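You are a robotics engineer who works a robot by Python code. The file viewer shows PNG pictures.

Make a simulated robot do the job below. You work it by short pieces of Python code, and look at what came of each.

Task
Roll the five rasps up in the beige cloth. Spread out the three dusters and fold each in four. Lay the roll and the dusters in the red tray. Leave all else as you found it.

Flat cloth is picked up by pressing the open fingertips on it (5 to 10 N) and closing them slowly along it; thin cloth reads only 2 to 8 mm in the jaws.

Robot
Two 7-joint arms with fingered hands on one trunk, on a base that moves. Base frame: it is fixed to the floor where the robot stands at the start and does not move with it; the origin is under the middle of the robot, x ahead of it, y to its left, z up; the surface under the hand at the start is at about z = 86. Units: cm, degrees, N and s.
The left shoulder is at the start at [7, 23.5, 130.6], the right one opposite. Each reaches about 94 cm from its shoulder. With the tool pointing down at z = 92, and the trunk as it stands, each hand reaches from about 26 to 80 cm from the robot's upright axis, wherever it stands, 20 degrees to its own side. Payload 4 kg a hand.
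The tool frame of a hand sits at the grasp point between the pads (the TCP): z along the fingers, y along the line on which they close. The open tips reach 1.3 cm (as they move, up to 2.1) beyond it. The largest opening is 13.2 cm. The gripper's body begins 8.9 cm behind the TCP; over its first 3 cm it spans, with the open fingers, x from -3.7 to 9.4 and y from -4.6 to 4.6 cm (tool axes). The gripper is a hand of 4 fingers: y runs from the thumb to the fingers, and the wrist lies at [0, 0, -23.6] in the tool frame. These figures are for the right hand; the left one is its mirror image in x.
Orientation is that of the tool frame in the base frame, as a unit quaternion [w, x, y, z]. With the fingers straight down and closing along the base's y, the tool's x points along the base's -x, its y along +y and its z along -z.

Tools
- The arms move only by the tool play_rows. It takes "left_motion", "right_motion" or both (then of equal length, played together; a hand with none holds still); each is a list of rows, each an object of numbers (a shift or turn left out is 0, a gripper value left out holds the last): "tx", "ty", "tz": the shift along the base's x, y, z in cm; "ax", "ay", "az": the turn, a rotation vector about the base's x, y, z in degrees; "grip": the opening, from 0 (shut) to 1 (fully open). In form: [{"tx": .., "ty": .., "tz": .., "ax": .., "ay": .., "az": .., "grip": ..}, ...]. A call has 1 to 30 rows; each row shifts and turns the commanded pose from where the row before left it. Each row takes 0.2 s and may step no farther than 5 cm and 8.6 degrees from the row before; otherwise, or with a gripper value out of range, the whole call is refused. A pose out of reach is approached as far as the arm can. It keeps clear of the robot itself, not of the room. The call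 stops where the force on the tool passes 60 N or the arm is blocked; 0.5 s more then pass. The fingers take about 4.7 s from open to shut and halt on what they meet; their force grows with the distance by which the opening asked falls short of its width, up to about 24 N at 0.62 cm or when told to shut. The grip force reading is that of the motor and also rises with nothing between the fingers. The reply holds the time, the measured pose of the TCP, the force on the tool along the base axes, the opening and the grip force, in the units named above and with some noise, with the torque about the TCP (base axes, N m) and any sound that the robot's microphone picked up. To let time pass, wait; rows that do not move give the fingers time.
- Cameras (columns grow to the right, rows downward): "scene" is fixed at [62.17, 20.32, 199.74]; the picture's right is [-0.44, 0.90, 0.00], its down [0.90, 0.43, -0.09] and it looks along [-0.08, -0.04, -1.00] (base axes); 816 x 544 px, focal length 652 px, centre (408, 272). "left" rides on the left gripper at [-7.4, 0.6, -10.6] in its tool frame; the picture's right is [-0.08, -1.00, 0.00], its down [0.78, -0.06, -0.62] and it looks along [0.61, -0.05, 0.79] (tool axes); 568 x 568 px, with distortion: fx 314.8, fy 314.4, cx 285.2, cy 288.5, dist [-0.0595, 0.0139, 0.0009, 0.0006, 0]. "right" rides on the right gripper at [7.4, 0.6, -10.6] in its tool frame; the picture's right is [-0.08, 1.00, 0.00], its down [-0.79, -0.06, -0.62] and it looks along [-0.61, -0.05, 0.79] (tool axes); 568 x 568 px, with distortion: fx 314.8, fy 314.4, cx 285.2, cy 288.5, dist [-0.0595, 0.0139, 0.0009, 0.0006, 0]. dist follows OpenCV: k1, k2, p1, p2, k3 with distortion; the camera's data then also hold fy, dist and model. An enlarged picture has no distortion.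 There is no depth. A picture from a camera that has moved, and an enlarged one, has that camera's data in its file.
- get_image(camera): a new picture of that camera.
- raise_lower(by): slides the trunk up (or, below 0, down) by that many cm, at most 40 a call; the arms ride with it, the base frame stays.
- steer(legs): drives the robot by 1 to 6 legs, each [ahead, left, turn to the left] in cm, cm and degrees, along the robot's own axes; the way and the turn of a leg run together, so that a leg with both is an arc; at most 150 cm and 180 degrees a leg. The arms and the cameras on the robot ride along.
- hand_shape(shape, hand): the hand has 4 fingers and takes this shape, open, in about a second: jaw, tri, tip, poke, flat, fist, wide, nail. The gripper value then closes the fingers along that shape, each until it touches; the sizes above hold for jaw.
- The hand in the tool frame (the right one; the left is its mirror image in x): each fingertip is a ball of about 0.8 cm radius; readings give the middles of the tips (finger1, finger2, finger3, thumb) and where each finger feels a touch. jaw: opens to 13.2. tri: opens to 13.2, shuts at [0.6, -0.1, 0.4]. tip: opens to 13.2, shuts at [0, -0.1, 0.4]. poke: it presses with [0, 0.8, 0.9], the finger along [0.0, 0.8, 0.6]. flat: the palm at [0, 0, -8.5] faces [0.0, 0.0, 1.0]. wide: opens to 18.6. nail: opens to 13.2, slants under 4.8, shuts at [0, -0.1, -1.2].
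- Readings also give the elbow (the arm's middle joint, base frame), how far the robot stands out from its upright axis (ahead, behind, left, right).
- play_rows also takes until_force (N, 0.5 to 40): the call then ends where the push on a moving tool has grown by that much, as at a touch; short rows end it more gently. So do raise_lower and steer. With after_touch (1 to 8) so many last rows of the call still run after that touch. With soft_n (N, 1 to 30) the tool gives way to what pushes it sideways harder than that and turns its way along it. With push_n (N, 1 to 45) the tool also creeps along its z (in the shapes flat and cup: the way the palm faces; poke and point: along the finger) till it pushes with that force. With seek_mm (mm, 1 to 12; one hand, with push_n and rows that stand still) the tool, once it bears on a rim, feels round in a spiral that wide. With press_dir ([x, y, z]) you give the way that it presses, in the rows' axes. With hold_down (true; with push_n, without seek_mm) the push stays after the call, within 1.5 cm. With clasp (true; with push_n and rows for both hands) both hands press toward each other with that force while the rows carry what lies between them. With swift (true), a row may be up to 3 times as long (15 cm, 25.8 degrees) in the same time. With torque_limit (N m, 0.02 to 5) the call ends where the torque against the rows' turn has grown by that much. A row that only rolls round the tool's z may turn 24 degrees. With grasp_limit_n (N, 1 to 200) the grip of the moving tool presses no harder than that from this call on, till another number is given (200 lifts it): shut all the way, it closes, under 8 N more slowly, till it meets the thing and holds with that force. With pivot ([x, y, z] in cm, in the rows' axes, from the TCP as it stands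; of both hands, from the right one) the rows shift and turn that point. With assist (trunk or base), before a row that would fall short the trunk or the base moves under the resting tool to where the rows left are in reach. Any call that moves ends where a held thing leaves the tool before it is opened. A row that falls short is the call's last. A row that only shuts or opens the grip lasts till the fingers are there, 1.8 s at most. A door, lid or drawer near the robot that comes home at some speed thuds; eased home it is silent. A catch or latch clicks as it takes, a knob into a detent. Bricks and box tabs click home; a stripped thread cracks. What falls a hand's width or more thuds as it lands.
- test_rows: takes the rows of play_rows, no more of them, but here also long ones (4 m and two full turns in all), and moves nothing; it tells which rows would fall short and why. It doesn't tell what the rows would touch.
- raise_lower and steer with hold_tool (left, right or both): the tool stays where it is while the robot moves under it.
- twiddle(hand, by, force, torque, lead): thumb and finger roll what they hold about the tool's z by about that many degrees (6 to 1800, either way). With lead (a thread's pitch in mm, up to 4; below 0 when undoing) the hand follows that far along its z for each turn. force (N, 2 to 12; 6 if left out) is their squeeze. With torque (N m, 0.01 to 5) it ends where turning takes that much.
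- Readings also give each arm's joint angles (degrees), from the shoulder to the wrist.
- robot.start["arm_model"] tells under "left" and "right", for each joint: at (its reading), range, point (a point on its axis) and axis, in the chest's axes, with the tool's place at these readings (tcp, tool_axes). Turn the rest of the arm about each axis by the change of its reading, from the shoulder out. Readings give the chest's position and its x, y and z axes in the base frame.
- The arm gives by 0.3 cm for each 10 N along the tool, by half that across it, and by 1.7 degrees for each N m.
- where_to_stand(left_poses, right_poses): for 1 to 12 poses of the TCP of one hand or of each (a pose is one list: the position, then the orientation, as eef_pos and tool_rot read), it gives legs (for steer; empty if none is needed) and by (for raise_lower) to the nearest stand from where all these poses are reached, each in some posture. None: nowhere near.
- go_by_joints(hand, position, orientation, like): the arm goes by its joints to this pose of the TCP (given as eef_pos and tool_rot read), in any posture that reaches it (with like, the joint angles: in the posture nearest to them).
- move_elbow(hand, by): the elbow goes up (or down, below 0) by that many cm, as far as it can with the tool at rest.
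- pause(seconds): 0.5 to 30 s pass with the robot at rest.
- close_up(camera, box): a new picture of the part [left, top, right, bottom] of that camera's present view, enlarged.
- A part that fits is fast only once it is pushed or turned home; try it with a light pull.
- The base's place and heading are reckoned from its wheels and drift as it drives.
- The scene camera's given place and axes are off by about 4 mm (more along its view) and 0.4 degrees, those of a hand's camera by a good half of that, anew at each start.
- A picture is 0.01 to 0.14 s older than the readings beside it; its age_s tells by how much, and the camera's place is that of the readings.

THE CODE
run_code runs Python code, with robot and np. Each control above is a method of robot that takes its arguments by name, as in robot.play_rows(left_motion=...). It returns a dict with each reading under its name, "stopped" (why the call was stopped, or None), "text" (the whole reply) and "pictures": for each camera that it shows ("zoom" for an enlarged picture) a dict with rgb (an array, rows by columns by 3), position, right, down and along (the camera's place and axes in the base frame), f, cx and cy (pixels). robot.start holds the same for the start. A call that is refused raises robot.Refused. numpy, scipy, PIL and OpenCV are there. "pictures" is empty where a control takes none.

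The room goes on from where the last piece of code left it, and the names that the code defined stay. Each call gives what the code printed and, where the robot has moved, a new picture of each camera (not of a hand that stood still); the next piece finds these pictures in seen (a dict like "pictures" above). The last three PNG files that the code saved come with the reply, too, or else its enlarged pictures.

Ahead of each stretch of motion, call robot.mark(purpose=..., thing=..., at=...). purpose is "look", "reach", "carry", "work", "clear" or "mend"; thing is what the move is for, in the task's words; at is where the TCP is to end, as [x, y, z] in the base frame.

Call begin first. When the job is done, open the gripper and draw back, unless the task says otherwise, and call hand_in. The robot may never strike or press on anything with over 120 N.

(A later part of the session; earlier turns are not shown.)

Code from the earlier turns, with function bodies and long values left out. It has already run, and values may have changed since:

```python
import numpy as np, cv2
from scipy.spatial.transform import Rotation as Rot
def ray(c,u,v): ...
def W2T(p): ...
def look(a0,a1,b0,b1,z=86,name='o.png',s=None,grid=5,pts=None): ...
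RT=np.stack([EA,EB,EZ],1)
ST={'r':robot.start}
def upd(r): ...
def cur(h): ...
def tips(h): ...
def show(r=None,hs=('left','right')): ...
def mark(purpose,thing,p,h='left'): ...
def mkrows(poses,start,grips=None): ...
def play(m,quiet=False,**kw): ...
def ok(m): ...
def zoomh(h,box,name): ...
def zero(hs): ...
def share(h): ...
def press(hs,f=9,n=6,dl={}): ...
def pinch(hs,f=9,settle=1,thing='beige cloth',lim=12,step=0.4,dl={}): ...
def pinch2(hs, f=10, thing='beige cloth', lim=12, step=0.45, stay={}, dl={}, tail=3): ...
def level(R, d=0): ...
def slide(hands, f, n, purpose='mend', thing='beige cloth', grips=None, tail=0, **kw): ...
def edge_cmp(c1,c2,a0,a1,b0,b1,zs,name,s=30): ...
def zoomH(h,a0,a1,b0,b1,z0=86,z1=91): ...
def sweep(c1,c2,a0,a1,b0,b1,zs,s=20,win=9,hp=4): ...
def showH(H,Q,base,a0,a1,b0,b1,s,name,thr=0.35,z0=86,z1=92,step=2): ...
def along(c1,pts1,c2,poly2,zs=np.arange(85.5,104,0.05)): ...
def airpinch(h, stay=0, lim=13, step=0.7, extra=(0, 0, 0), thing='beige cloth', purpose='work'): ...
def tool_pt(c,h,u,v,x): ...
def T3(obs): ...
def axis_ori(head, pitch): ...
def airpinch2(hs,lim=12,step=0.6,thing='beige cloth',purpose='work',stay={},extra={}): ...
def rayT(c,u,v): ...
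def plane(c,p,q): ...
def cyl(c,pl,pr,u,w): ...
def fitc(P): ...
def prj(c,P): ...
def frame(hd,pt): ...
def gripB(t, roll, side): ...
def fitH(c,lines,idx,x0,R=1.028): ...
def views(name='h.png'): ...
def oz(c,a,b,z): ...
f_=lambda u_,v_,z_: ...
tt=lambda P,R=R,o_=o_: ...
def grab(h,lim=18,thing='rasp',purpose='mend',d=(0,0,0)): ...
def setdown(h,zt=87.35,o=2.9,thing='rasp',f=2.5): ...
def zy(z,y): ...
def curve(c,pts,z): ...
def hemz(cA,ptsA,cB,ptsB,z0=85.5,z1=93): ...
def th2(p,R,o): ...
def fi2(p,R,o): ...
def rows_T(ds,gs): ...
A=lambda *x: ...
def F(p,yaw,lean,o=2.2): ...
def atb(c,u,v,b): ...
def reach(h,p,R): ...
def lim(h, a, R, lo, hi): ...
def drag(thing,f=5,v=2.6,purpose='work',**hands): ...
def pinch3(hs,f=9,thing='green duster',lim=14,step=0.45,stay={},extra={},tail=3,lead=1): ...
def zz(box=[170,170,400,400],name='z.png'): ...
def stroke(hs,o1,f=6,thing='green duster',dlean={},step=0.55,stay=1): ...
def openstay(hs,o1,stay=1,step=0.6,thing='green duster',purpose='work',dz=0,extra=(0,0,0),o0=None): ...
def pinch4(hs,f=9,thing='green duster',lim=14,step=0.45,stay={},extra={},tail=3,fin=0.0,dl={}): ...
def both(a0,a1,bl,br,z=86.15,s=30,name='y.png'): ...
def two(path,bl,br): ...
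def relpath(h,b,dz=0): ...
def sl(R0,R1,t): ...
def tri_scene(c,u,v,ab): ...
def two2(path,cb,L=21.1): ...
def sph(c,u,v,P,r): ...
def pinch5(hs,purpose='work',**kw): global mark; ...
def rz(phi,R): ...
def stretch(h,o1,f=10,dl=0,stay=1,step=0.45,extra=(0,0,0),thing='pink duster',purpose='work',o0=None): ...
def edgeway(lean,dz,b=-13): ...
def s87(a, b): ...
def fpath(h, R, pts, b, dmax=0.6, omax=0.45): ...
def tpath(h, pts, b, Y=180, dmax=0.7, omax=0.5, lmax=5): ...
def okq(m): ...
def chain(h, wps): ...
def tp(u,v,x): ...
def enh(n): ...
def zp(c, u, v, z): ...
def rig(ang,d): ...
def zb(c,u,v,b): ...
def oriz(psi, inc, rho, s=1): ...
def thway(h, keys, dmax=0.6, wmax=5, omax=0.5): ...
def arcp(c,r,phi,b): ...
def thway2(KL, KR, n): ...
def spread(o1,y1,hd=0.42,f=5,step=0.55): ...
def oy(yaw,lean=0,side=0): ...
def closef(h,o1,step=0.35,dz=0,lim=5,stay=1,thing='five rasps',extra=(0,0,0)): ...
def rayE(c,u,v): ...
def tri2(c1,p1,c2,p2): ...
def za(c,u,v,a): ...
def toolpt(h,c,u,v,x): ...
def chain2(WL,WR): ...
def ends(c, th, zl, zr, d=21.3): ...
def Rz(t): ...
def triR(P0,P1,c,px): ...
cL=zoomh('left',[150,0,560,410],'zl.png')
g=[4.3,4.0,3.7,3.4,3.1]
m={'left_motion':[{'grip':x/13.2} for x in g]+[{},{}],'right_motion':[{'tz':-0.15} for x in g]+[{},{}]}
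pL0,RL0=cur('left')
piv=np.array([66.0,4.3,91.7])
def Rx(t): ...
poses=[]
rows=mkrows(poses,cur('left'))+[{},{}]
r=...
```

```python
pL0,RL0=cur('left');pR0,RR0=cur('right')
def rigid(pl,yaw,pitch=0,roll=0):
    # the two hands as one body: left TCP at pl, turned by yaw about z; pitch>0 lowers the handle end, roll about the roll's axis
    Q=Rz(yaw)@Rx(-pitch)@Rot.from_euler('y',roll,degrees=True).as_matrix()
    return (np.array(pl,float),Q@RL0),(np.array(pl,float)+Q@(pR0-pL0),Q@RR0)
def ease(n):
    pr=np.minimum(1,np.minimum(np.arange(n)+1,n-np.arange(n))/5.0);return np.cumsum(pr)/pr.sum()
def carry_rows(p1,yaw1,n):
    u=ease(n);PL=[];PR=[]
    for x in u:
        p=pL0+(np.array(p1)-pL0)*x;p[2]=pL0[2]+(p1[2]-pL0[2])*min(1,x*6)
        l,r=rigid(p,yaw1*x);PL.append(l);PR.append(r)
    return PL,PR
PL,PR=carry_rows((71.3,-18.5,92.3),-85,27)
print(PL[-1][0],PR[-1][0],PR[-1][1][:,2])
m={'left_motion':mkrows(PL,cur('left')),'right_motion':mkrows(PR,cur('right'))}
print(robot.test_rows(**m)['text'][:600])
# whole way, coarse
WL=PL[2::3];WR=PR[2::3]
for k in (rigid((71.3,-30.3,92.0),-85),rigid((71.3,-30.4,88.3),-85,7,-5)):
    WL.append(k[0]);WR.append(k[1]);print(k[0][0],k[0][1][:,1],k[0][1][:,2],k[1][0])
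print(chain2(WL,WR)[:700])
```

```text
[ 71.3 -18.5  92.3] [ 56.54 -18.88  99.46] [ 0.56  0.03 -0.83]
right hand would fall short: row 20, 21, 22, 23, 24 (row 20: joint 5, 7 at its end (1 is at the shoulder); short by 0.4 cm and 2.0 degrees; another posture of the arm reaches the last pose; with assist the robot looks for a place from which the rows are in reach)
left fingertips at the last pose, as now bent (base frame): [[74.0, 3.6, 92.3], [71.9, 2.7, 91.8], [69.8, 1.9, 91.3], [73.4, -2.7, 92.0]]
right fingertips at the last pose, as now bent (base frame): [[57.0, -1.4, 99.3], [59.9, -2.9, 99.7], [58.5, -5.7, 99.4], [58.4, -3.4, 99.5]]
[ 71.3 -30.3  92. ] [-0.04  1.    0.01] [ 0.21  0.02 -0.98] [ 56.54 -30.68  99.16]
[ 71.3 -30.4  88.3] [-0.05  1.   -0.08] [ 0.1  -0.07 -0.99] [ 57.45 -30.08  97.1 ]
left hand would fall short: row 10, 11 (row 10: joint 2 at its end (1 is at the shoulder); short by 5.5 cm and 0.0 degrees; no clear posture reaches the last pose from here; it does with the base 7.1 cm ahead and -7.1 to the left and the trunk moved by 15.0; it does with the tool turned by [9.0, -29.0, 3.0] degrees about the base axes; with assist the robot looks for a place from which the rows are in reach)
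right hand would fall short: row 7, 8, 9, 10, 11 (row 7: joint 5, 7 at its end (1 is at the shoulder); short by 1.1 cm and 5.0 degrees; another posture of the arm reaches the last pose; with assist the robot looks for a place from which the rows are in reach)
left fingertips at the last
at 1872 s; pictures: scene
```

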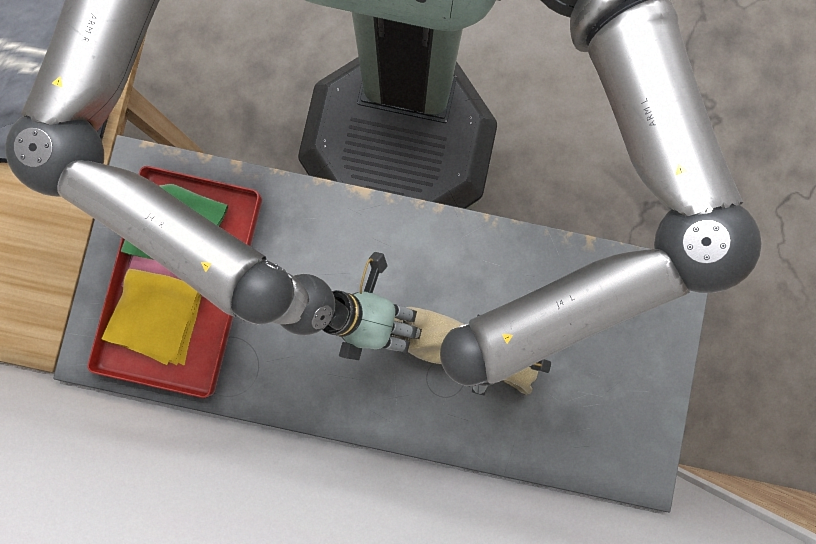

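```python
def rigid2(pl,yaw,pitch=0,roll=0,dpsi=0,drho=0,dinc=0):
    l,r=rigid(pl,yaw,pitch,roll)
    R=Rz(yaw+dpsi)@oriz(2,34+dinc,90-drho,1)
    return l,(r[0],R)
import itertools
for D,dpsi,drho in itertools.product((12,18,24),(0,15,30),(0,25)):
    WL=[];WR=[]
    for x in (0.2,0.4,0.6,0.8,1.0):
        p=pL0+(np.array((71.3,-18.5+D,92.3))-pL0)*x;p[2]=92.3
        l,r=rigid2(p,-85*x,dpsi=dpsi*x,drho=drho*x);WL.append(l);WR.append(r)
    for k in (rigid2((71.3,-30.3+D,92.0),-85,dpsi=dpsi,drho=drho),rigid2((71.3,-30.4+D,88.3),-85,7,-5,dpsi=dpsi,drho=drho)):
        WL.append(k[0]);WR.append(k[1])
    WL.append((WL[-1][0]+np.array([0,2,12]),WL[-1][1]));WR.append(WR[-1])
    WL.append(WL[-1]);WR.append((WR[-1][0]+np.array([0,0,-6.5]),Rz(-85+dpsi)@oriz(2,48,90-drho,1)))
    t=chain2(WL,WR);print(D,dpsi,drho,[l[:110] for l in t.split('\n') if 'fingertips' not in l])
```

```text
12 0 0 ['right hand would fall short: row 4, 5, 6, 7, 8, 9 (row 4: joint 5, 7 at its end (1 is at the shoulder); short ']
12 0 25 ['right hand would fall short: row 5, 6, 7, 8, 9 (row 5: joint 5, 7 at its end (1 is at the shoulder); short by ']
12 15 0 ['right hand would fall short: row 5, 6, 9 (row 5: joint 5, 7 at its end (1 is at the shoulder); short by 0.6 cm']
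12 15 25 ['right hand would fall short: row 9 (row 9: joint 3 at its end (1 is at the shoulder); short by 0.5 cm and 1.0 ']
12 30 0 ['every row is in reach']
12 30 25 ['every row is in reach']
18 0 0 ['right hand would fall short: row 4, 5, 6, 7, 8, 9 (row 4: joint 5, 7 at its end (1 is at the shoulder); short ']
18 0 25 ['right hand would fall short: row 5, 6, 7, 8, 9 (row 5: joint 5, 7 at its end (1 is at the shoulder); short by ']
18 15 0 ['right hand would fall short: row 5, 6, 7, 8, 9 (row 5: joint 5, 7 at its end (1 is at the shoulder); short by ']
18 15 25 ['every row is in reach']
18 30 0 ['every row is in reach']
18 30 25 ['every row is in reach']
24 0 0 ['right hand would fall short: row 4, 5, 6, 7, 8, 9 (row 4: joint 5, 7 at its end (1 is at the shoulder); short ']
24 0 25 ['right hand would fall short: row 5, 6, 7, 8, 9 (row 5: joint 5, 7 at its end (1 is at the shoulder); short by ']
24 15 0 ['right hand would fall short: row 5, 6, 7, 8, 9 (row 5: joint 5, 7 at its end (1 is at the shoulder); short by ']
24 15 25 ['every row is in reach']
24 30 0 ['every row is in reach']
24 30 25 ['every row is in reach']
at 1872 s; pictures: scene
```

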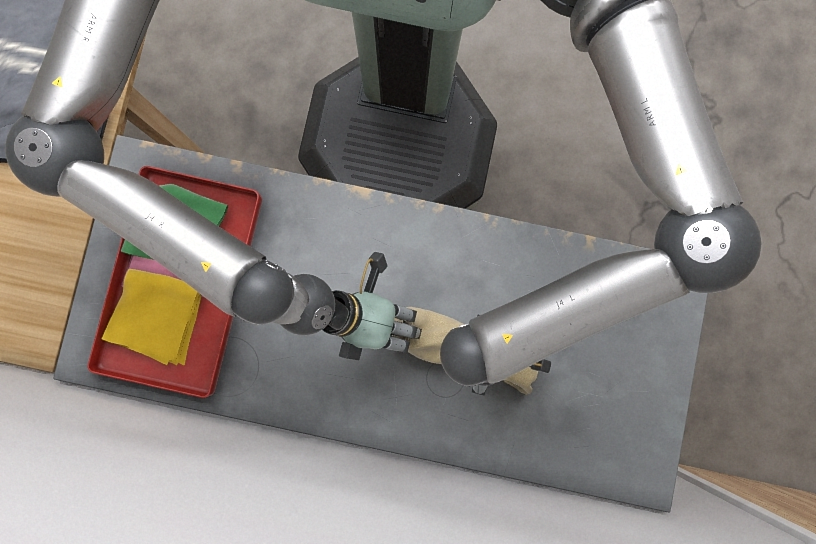

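```python
for D,dpsi,drho in ((6,30,5),(8,30,5),(10,30,5),(10,24,10),(12,24,10)):
    WL=[];WR=[]
    for x in (0.2,0.4,0.6,0.8,1.0):
        p=pL0+(np.array((71.3,-18.5+D,92.3))-pL0)*x;p[2]=92.3
        l,r=rigid2(p,-85*x,dpsi=dpsi*x,drho=drho*x);WL.append(l);WR.append(r)
    for k in (rigid2((71.3,-31.3+D,92.0),-85,dpsi=dpsi,drho=drho),rigid2((71.3,-31.4+D,88.3),-85,7,-5,dpsi=dpsi,drho=drho)):
        WL.append(k[0]);WR.append(k[1])
    WL.append((WL[-1][0]+np.array([0,2,12]),WL[-1][1]));WR.append(WR[-1])
    WL.append(WL[-1]);WR.append((WR[-1][0]+np.array([0,0,-6.5]),Rz(-85+dpsi)@oriz(2,48,90-drho,1)))
    t=chain2(WL,WR);print(D,dpsi,drho,[l[:130] for l in t.split('\n') if 'fingertips' not in l])
c,_=look(-25,50,-75,25,z=10,name='o.png',grid=10)
```

```text
6 30 5 ['left hand would fall short: row 6, 7 (row 6: joint 2 at its end (1 is at the shoulder); short by 0.6 cm and 0.0 degrees; the last ']
8 30 5 ['every row is in reach']
10 30 5 ['every row is in reach']
10 24 10 ['every row is in reach']
12 24 10 ['every row is in reach']
at 1872 s; pictures: scene, o.png
```

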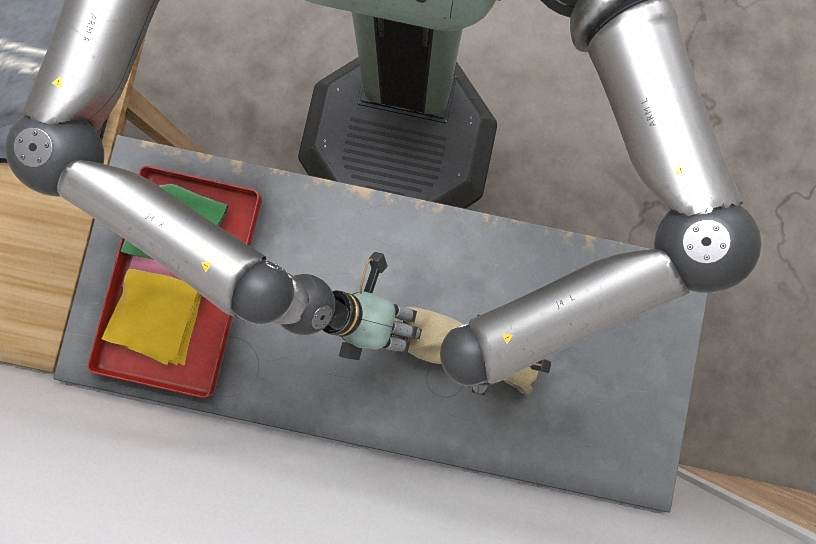

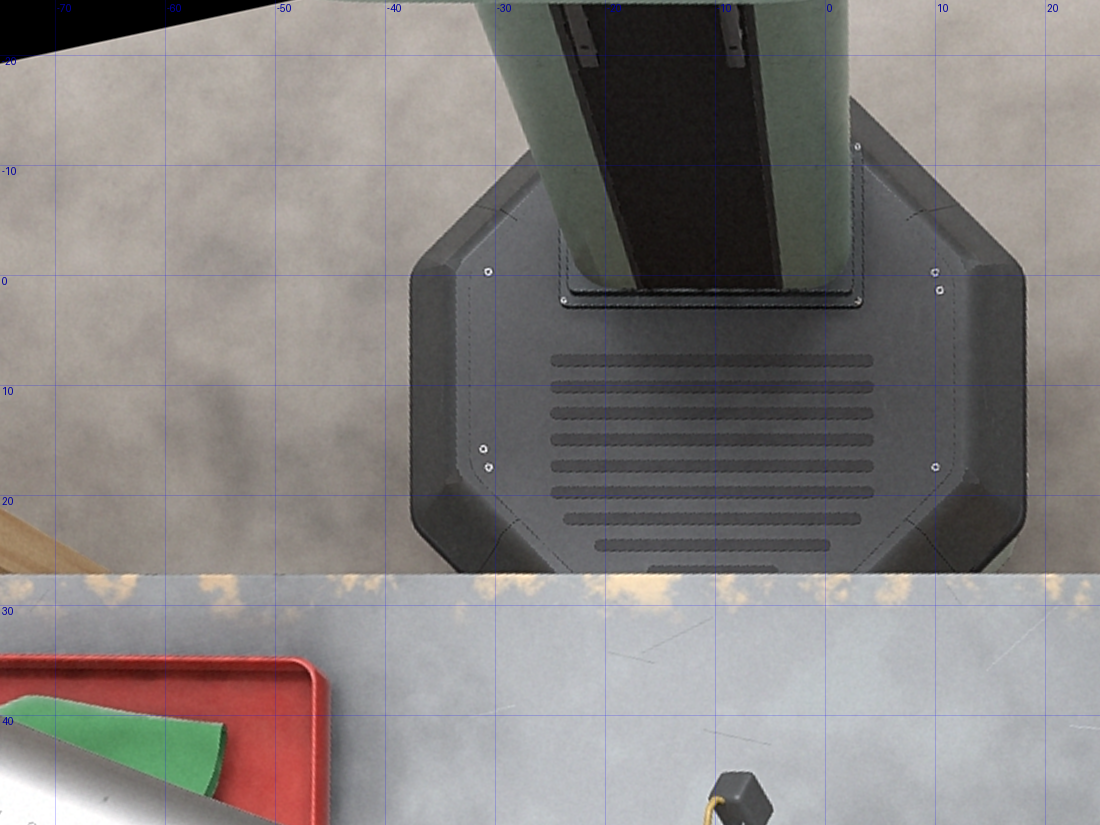

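```python
D=11;dpsi=26;drho=8
u=ease(24);PL=[];PR=[]
for x in u:
    p=pL0+(np.array((71.3,-18.5+D,92.3))-pL0)*x;p[2]=pL0[2]+(92.3-pL0[2])*min(1,x*6)
    l,r=rigid2(p,-85*x,dpsi=dpsi*x,drho=drho*x);PL.append(l);PR.append(r)
m={'left_motion':mkrows(PL,cur('left')),'right_motion':mkrows(PR,cur('right'))}
print(np.abs(np.array([[x[k] for k in ('tx','ty','tz','ax','ay','az')] for x in m['right_motion']])).max(0))
if ok(m):
    mark('carry','roll',PL[-1][0],'left');r=play(m)
print(tips('left'))
l_,r_=views()
c,_=look(44,86,-36,8,z=90,name='o.png',grid=2)
```

```text
[0.55 1.22 0.43 0.14 0.22 2.62]
t 1878.4 stopped None chest [ 13.09  -6.93 130.91]
  left T [71.34 -7.45 92.3 ] y [-0.05  1.    0.01] z [ 0.21  0.02 -0.98] F [-0.32 -0.03 -2.6 ] open 3.94 gf 7.5 q [ 101.    4. -121.   86.  -60.    1.  -95.]
  right T [56.43 -7.86 99.48] y [0.65 0.52 0.55] z [ 0.49  0.27 -0.83] F [ 0.08 -0.95  0.4 ] open 0.0 gf 21.8 q [  97.   19. -105.  134.  -73.  -38.  166.]
  >> left joints allow a turn about the tool's z of: [90.0, -280.0] | right joints allow a turn about the tool's z of: [10.0, -340.0]
[[ 73.52  -4.34  92.36]
 [ 71.22  -4.6   91.83]
 [ 69.06  -4.94  91.41]
 [ 71.54 -10.27  91.96]]
at 1879 s; pictures: scene, right, left, h.png, o.png
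```

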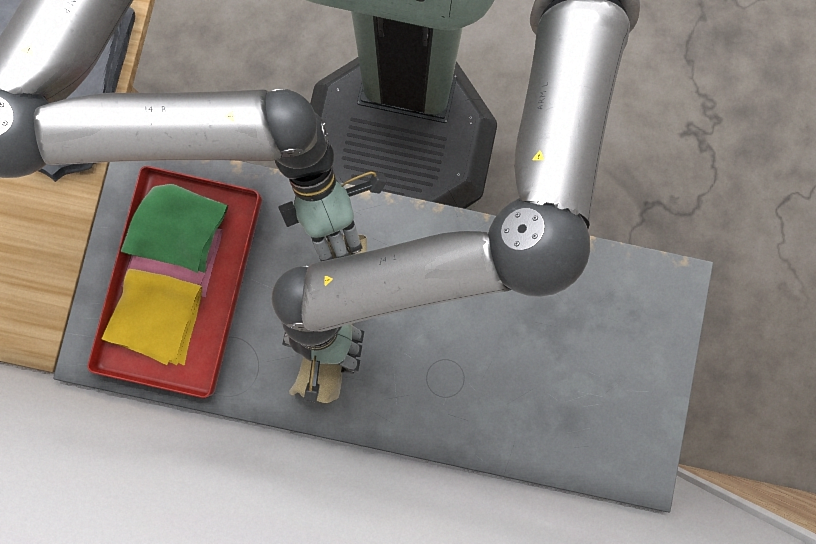

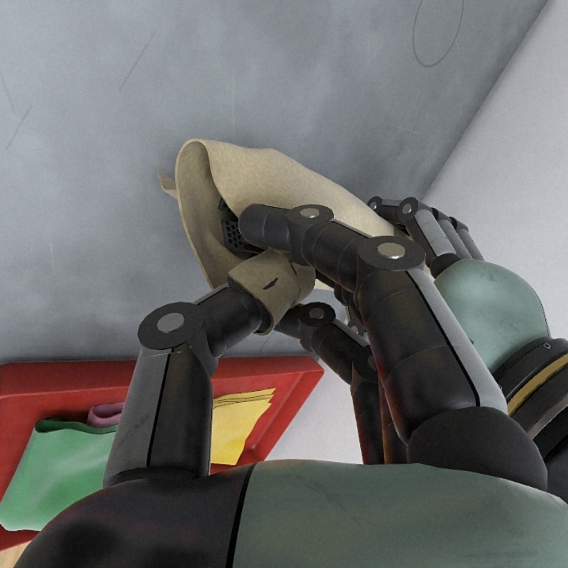

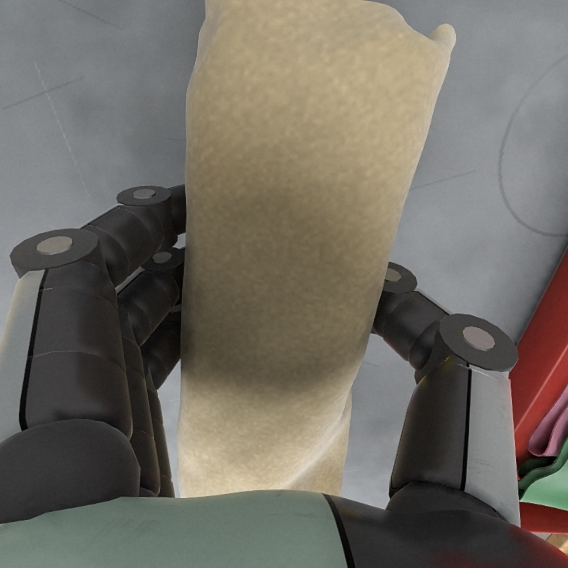

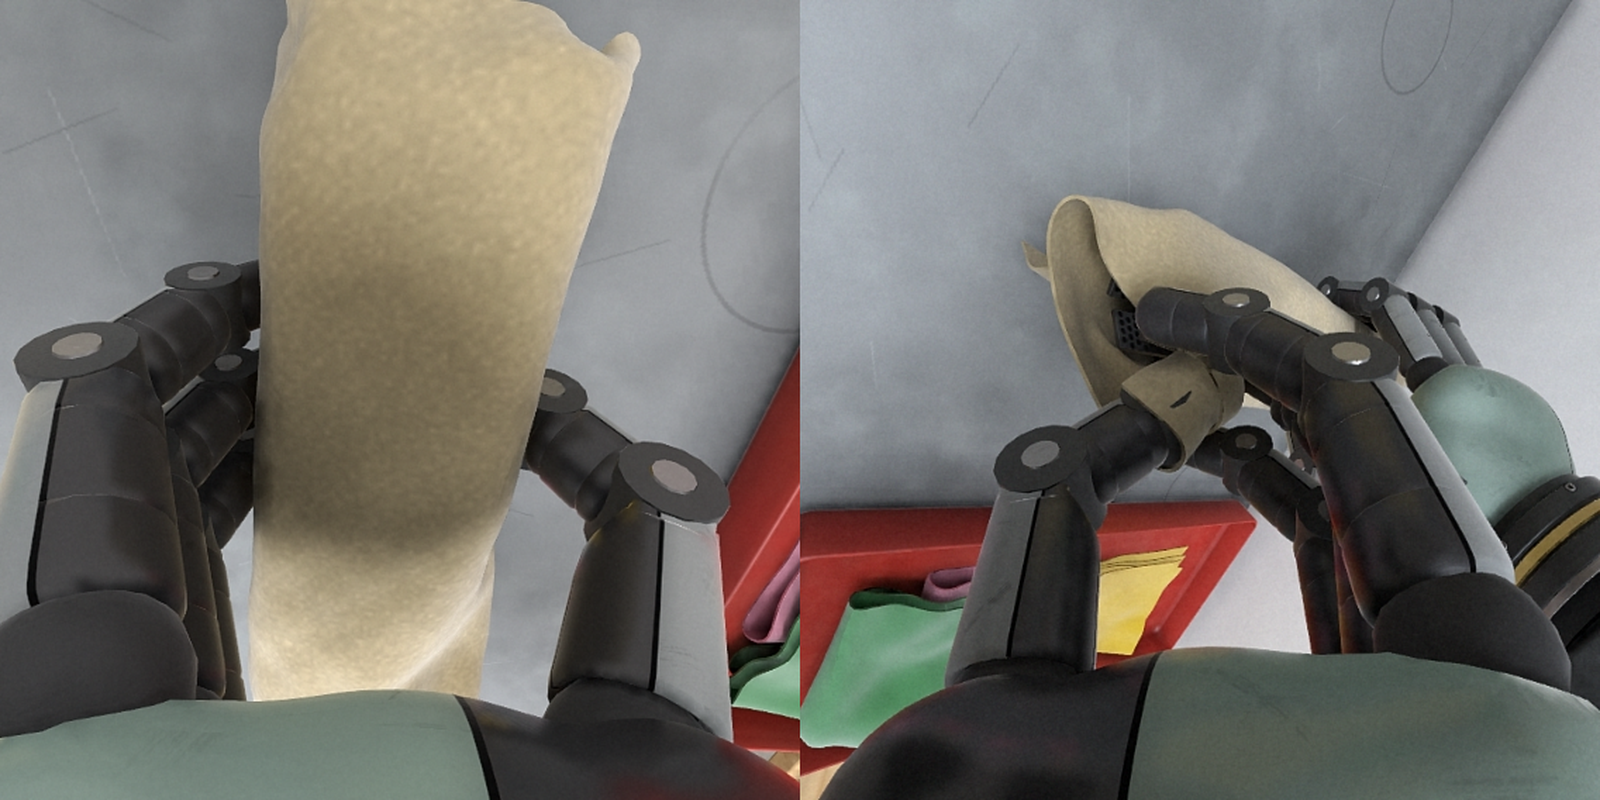

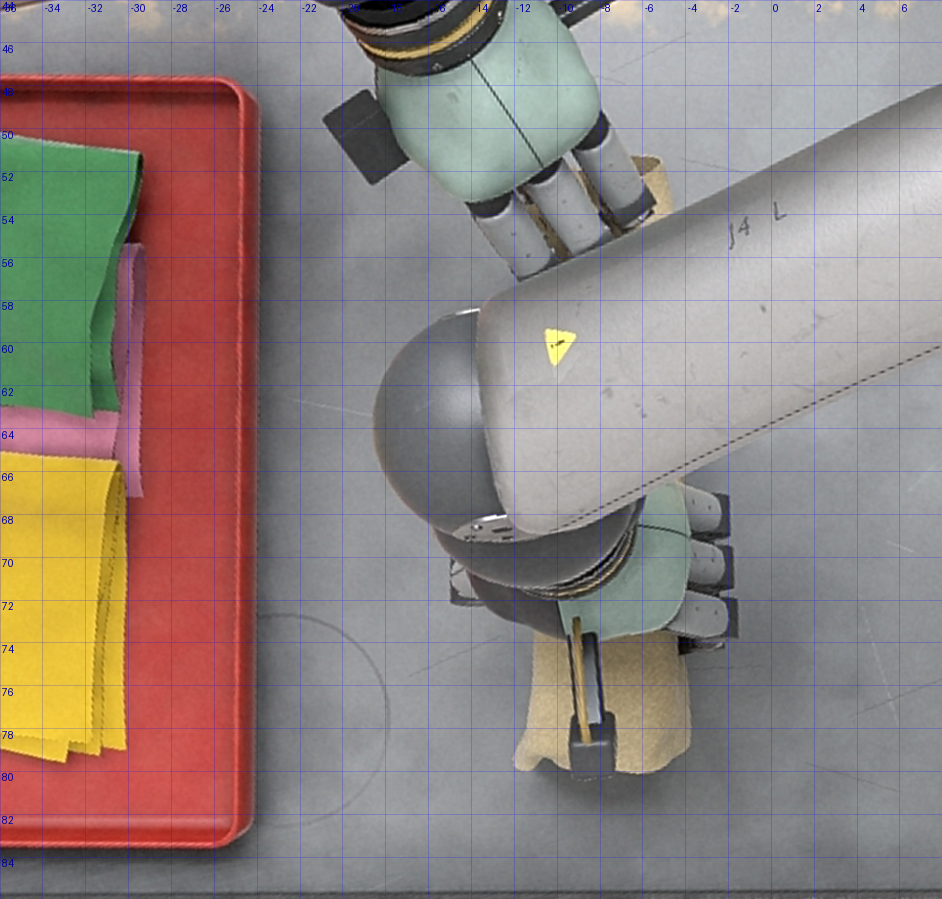

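```python
mark('carry','roll',cur('left')[0]+np.array([0,-11,0]),'left')
r=upd(robot.steer(legs=[[0,-11,0]]));show(r)
print(tips('left'))
l_,r_=views()
c,_=look(44,86,-40,-4,z=90,name='o.png',grid=2)
```

```text
t 1883.0 stopped None chest [ 13.14 -17.89 130.89]
  left T [ 71.37 -18.37  92.29] y [-0.05  1.    0.01] z [ 0.21  0.02 -0.98] F [-0.34 -0.12 -2.6 ] open 3.94 gf 7.9 q [ 101.    4. -121.   86.  -60.    1.  -95.]
  right T [ 56.55 -18.85  99.49] y [0.65 0.52 0.55] z [ 0.49  0.27 -0.83] F [ 0.1  -0.44 -0.2 ] open 0.0 gf 22.3 q [  97.   19. -105.  134.  -73.  -38.  166.]
[[ 73.55 -15.26  92.35]
 [ 71.25 -15.52  91.82]
 [ 69.08 -15.87  91.4 ]
 [ 71.58 -21.19  91.95]]
at 1883 s; pictures: scene, right, left, h.png, o.png
```

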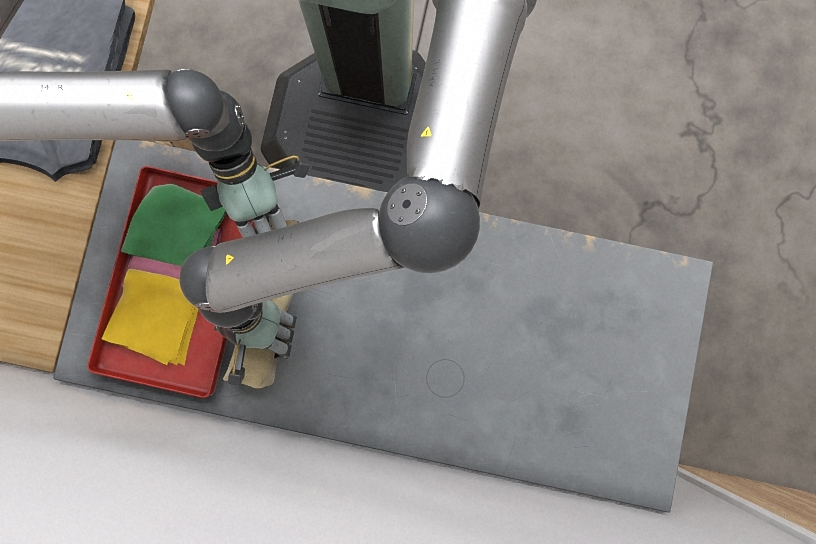

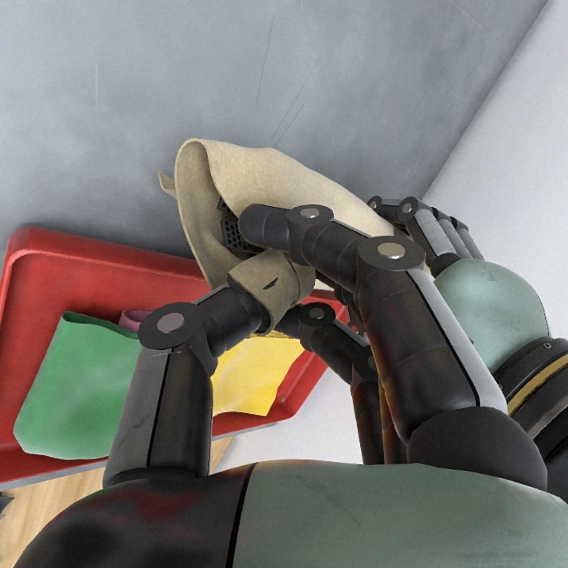

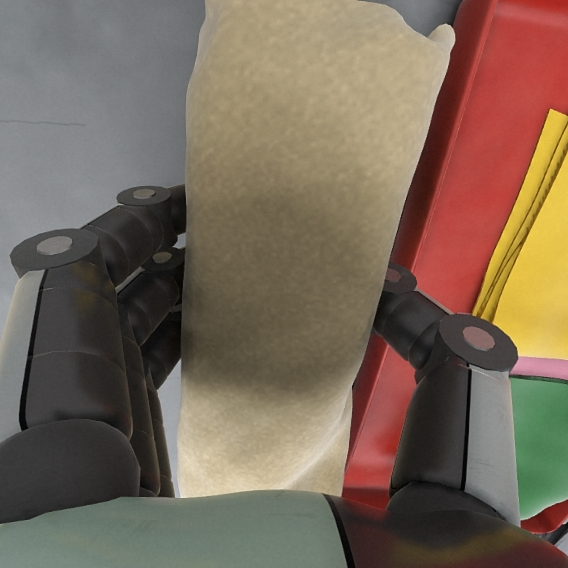

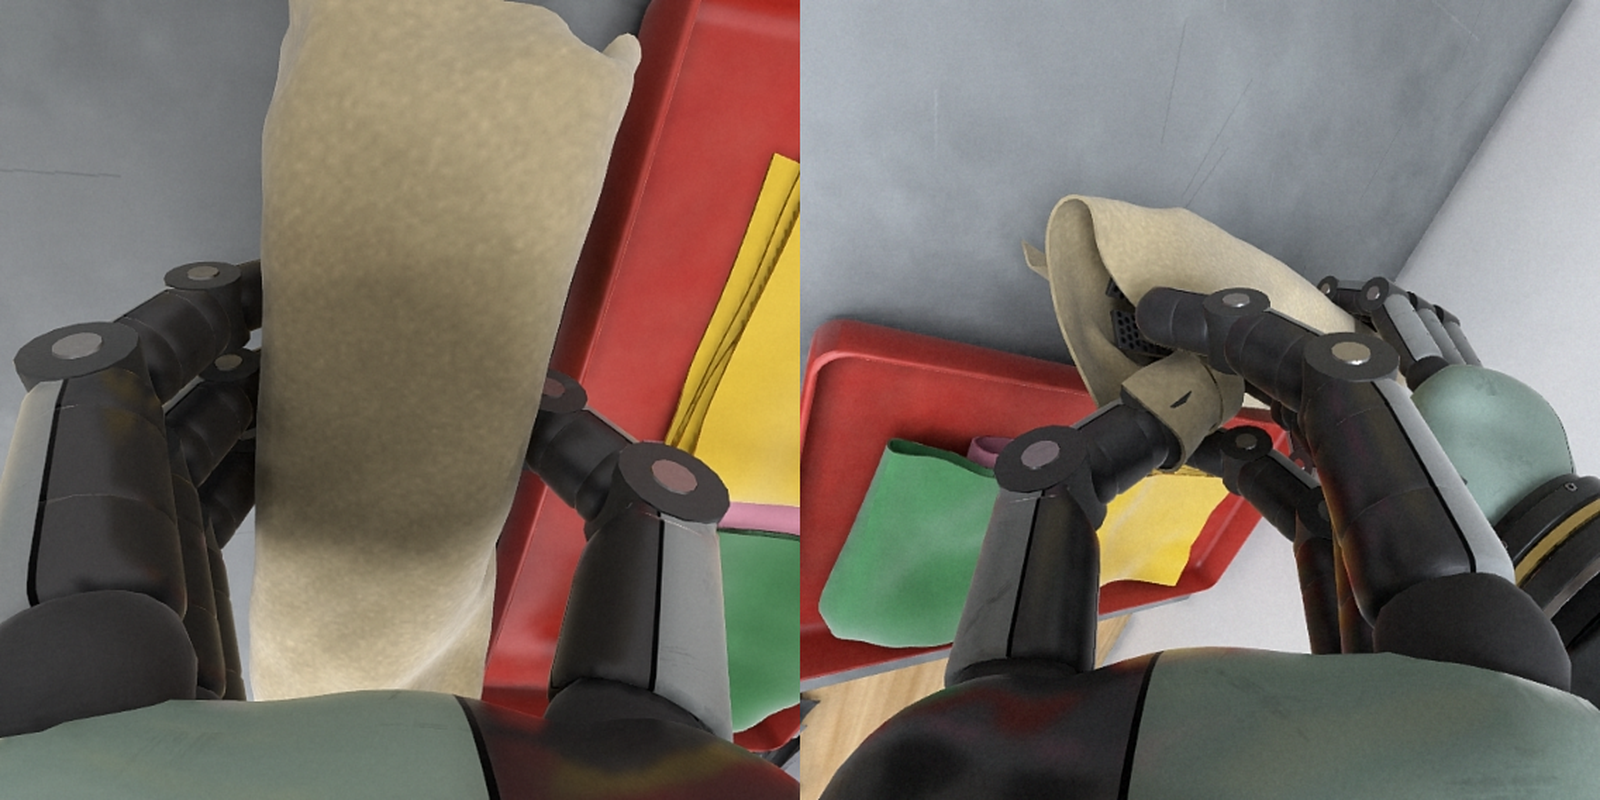

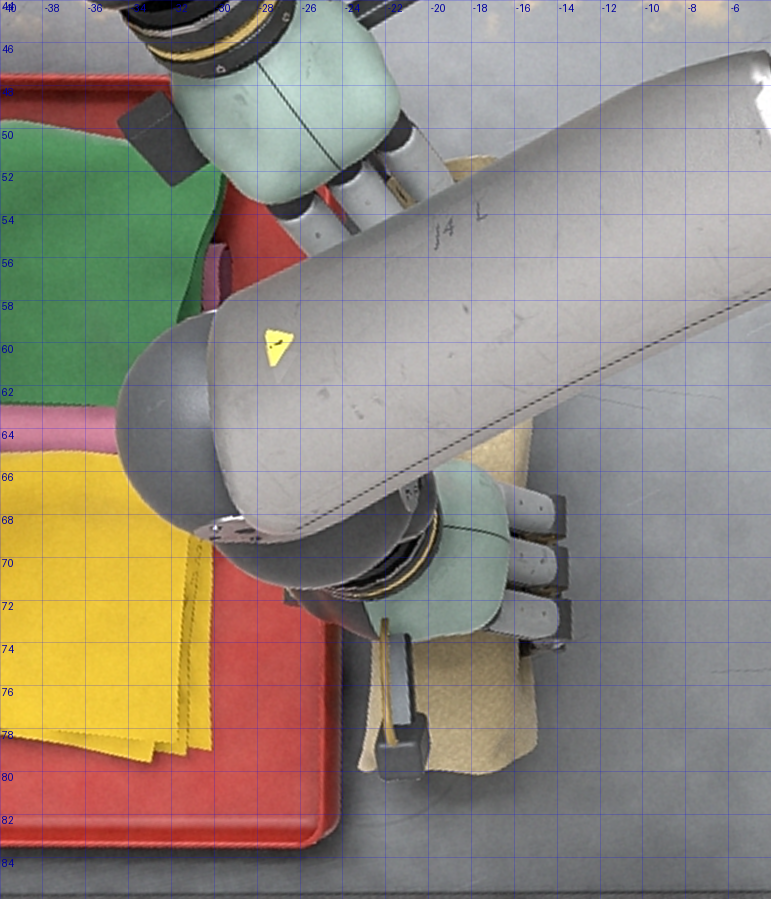

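```python
cL=zoomh('left',[300,0,568,268],'zl.png');enh('zl.png')
cR=zoomh('right',[0,120,340,460],'zr.png');enh('zr.png')
for nm,c,pts in (('L',l_,[(497,10,89.05),(466,130,89.05),(432,255,89.05),(549,109,86.5),(500,250,86.5)]),):
    for u,v,z in pts:
        o,d=ray(c,u,v);o=W2T(o);d=RT.T@d;print(nm,(o+d*(z-o[2])/d[2]).round(2))
```

```text
L [ 82.01 -25.46  89.05]
L [ 77.71 -25.71  89.05]
L [ 71.83 -26.02  89.05]
L [ 79.54 -31.03  86.5 ]
L [ 71.93 -31.52  86.5 ]
at 1883 s; pictures: zl.png, zr.png
```

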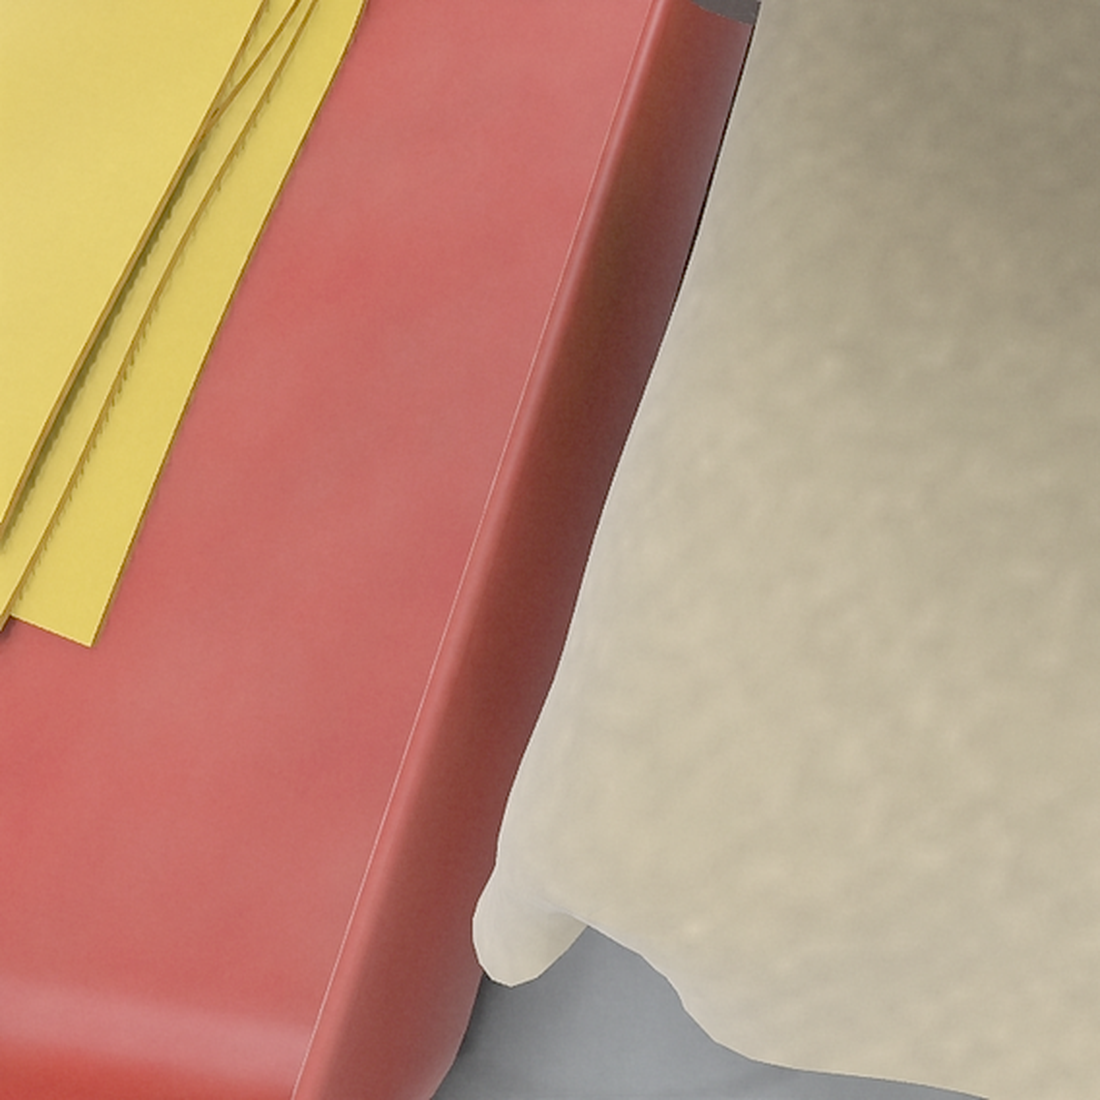

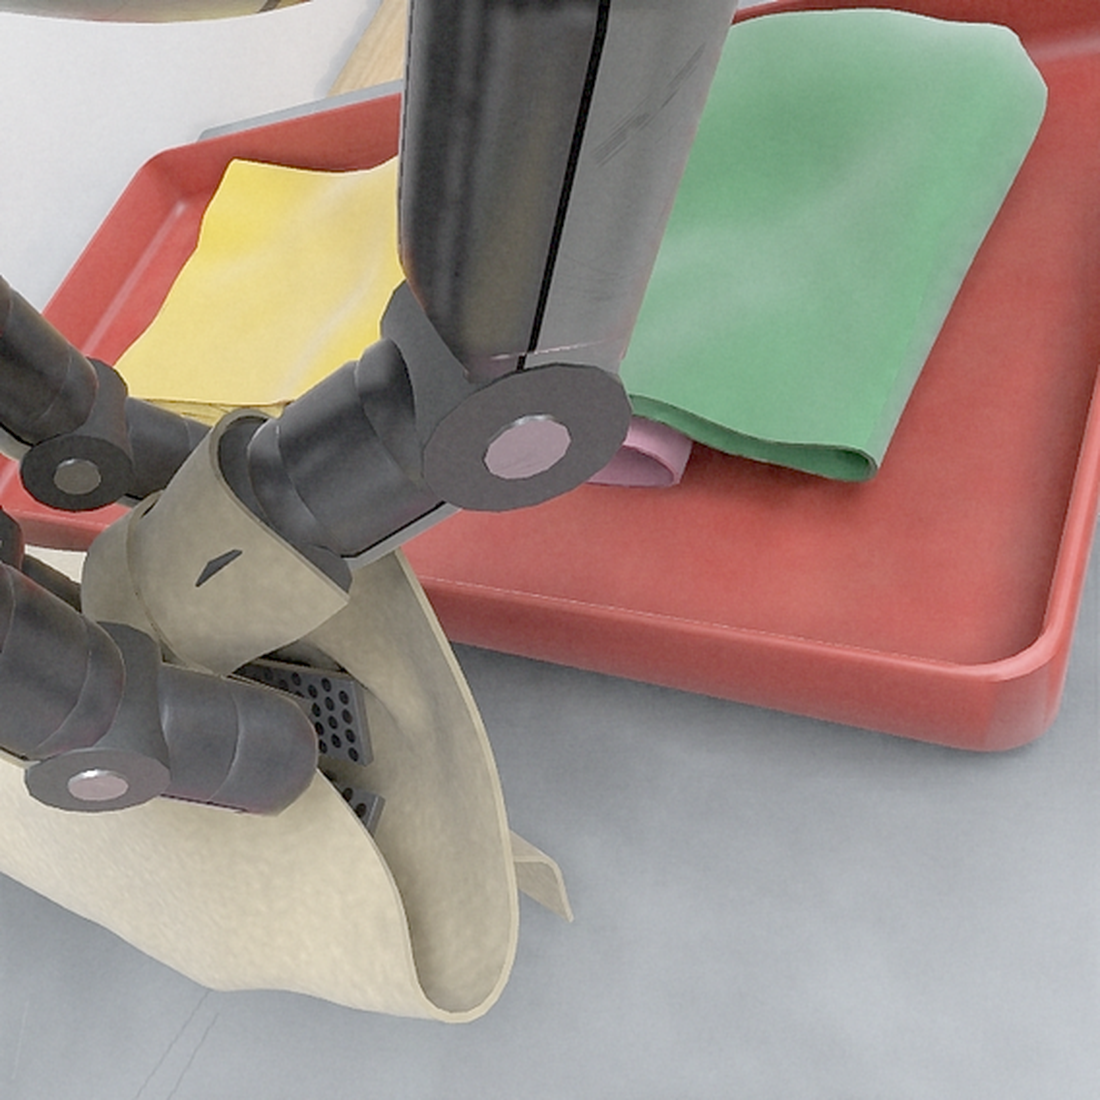

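```python
for u,v in [(640,30),(485,500),(300,1090)]: print('rim',zp(cL,u,v,89.05))
for u,v in [(92,645),(360,10)]: print('yellow',zp(cL,u,v,86.55))
print('tail',[zp(cR,572,920,z) for z in (86.2,87,88,89)])
print('mouth bottom',[zp(cR,465,1020,z) for z in (91,92,93,94)])
print('tips',[zp(cR,372,760,z) for z in (92,93,94,95)])
for u,v in [(430,578),(700,622),(960,663),(1045,630),(1090,400)]: print('rimR',zp(cR,u,v,89.05))
print('green',zp(cR,872,478,86.4),'pink',zp(cR,678,486,86.4))
```

```text
rim [ 71.4 -25.4  89. ]
rim [ 77.2 -25.4  89. ]
rim [ 82.3 -25.3  89. ]
yellow [ 79.5 -31.   86.6]
yellow [ 70.9 -31.2  86.6]
tail [array([ 55.2, -19.3,  86.2]), array([ 54.9, -19.1,  87. ]), array([ 54.6, -19. ,  88. ]), array([ 54.2, -18.8,  89. ])]
mouth bottom [array([ 54.6, -16.3,  91. ]), array([ 54.2, -16.2,  92. ]), array([ 53.7, -16.2,  93. ]), array([ 53.3, -16.2,  94. ])]
tips [array([ 57.5, -19.7,  92. ]), array([ 56.9, -19.5,  93. ]), array([ 56.3, -19.2,  94. ]), array([ 55.7, -19. ,  95. ])]
rimR [ 59.9 -25.4  89. ]
rimR [ 53.7 -25.3  89. ]
rimR [ 49.6 -25.3  89. ]
rimR [ 48.6 -26.1  89. ]
rimR [ 48.7 -31.   89. ]
green [ 52.2 -30.9  86.4] pink [ 56.1 -30.4  86.4]
at 1883 s; pictures: none, as the robot has not moved
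```

```python
pl,Rl=cur('left');pr,Rr=cur('right')
dL=np.array([71.3,-30.5,91.7])-pl;dR=np.array([56.5,-30.4,99.0])-pr
u=ease(13)
m={'left_motion':mkrows([(pl+dL*x,Rl) for x in u],cur('left')),'right_motion':mkrows([(pr+dR*x,Rr) for x in u],cur('right'))}
if ok(m):
    mark('carry','roll',pl+dL,'left');r=play(m)
print(tips('left'))
l_,r_=views()
cR=zoomh('right',[100,60,460,420],'zr.png');enh('zr.png')
c,_=look(44,86,-48,-16,z=90,name='o.png',grid=2)
```

```text
t 1886.8 stopped None chest [ 13.11 -18.08 130.67]
  left T [ 71.32 -30.51  91.65] y [-0.05  1.    0.01] z [ 0.21  0.02 -0.98] F [ 0.02  0.1  -2.8 ] open 3.94 gf 6.9 q [  97.  -15. -120.   65.  -63.    7.  -95.]
  right T [ 56.52 -30.45  99.08] y [0.65 0.52 0.55] z [ 0.49  0.27 -0.83] F [ 0.05 -0.22  0.4 ] open 0.0 gf 21.7 q [  95.   47. -107.  144.  -63.  -39.  142.]
  >> left joints allow a turn about the tool's z of: [90.0, -280.0] | right joints allow a turn about the tool's z of: [30.0, -310.0]
[[ 73.49 -27.4   91.71]
 [ 71.19 -27.66  91.18]
 [ 69.03 -28.01  90.76]
 [ 71.52 -33.33  91.31]]
at 1887 s; pictures: scene, right, left, h.png, zr.png, o.png
```

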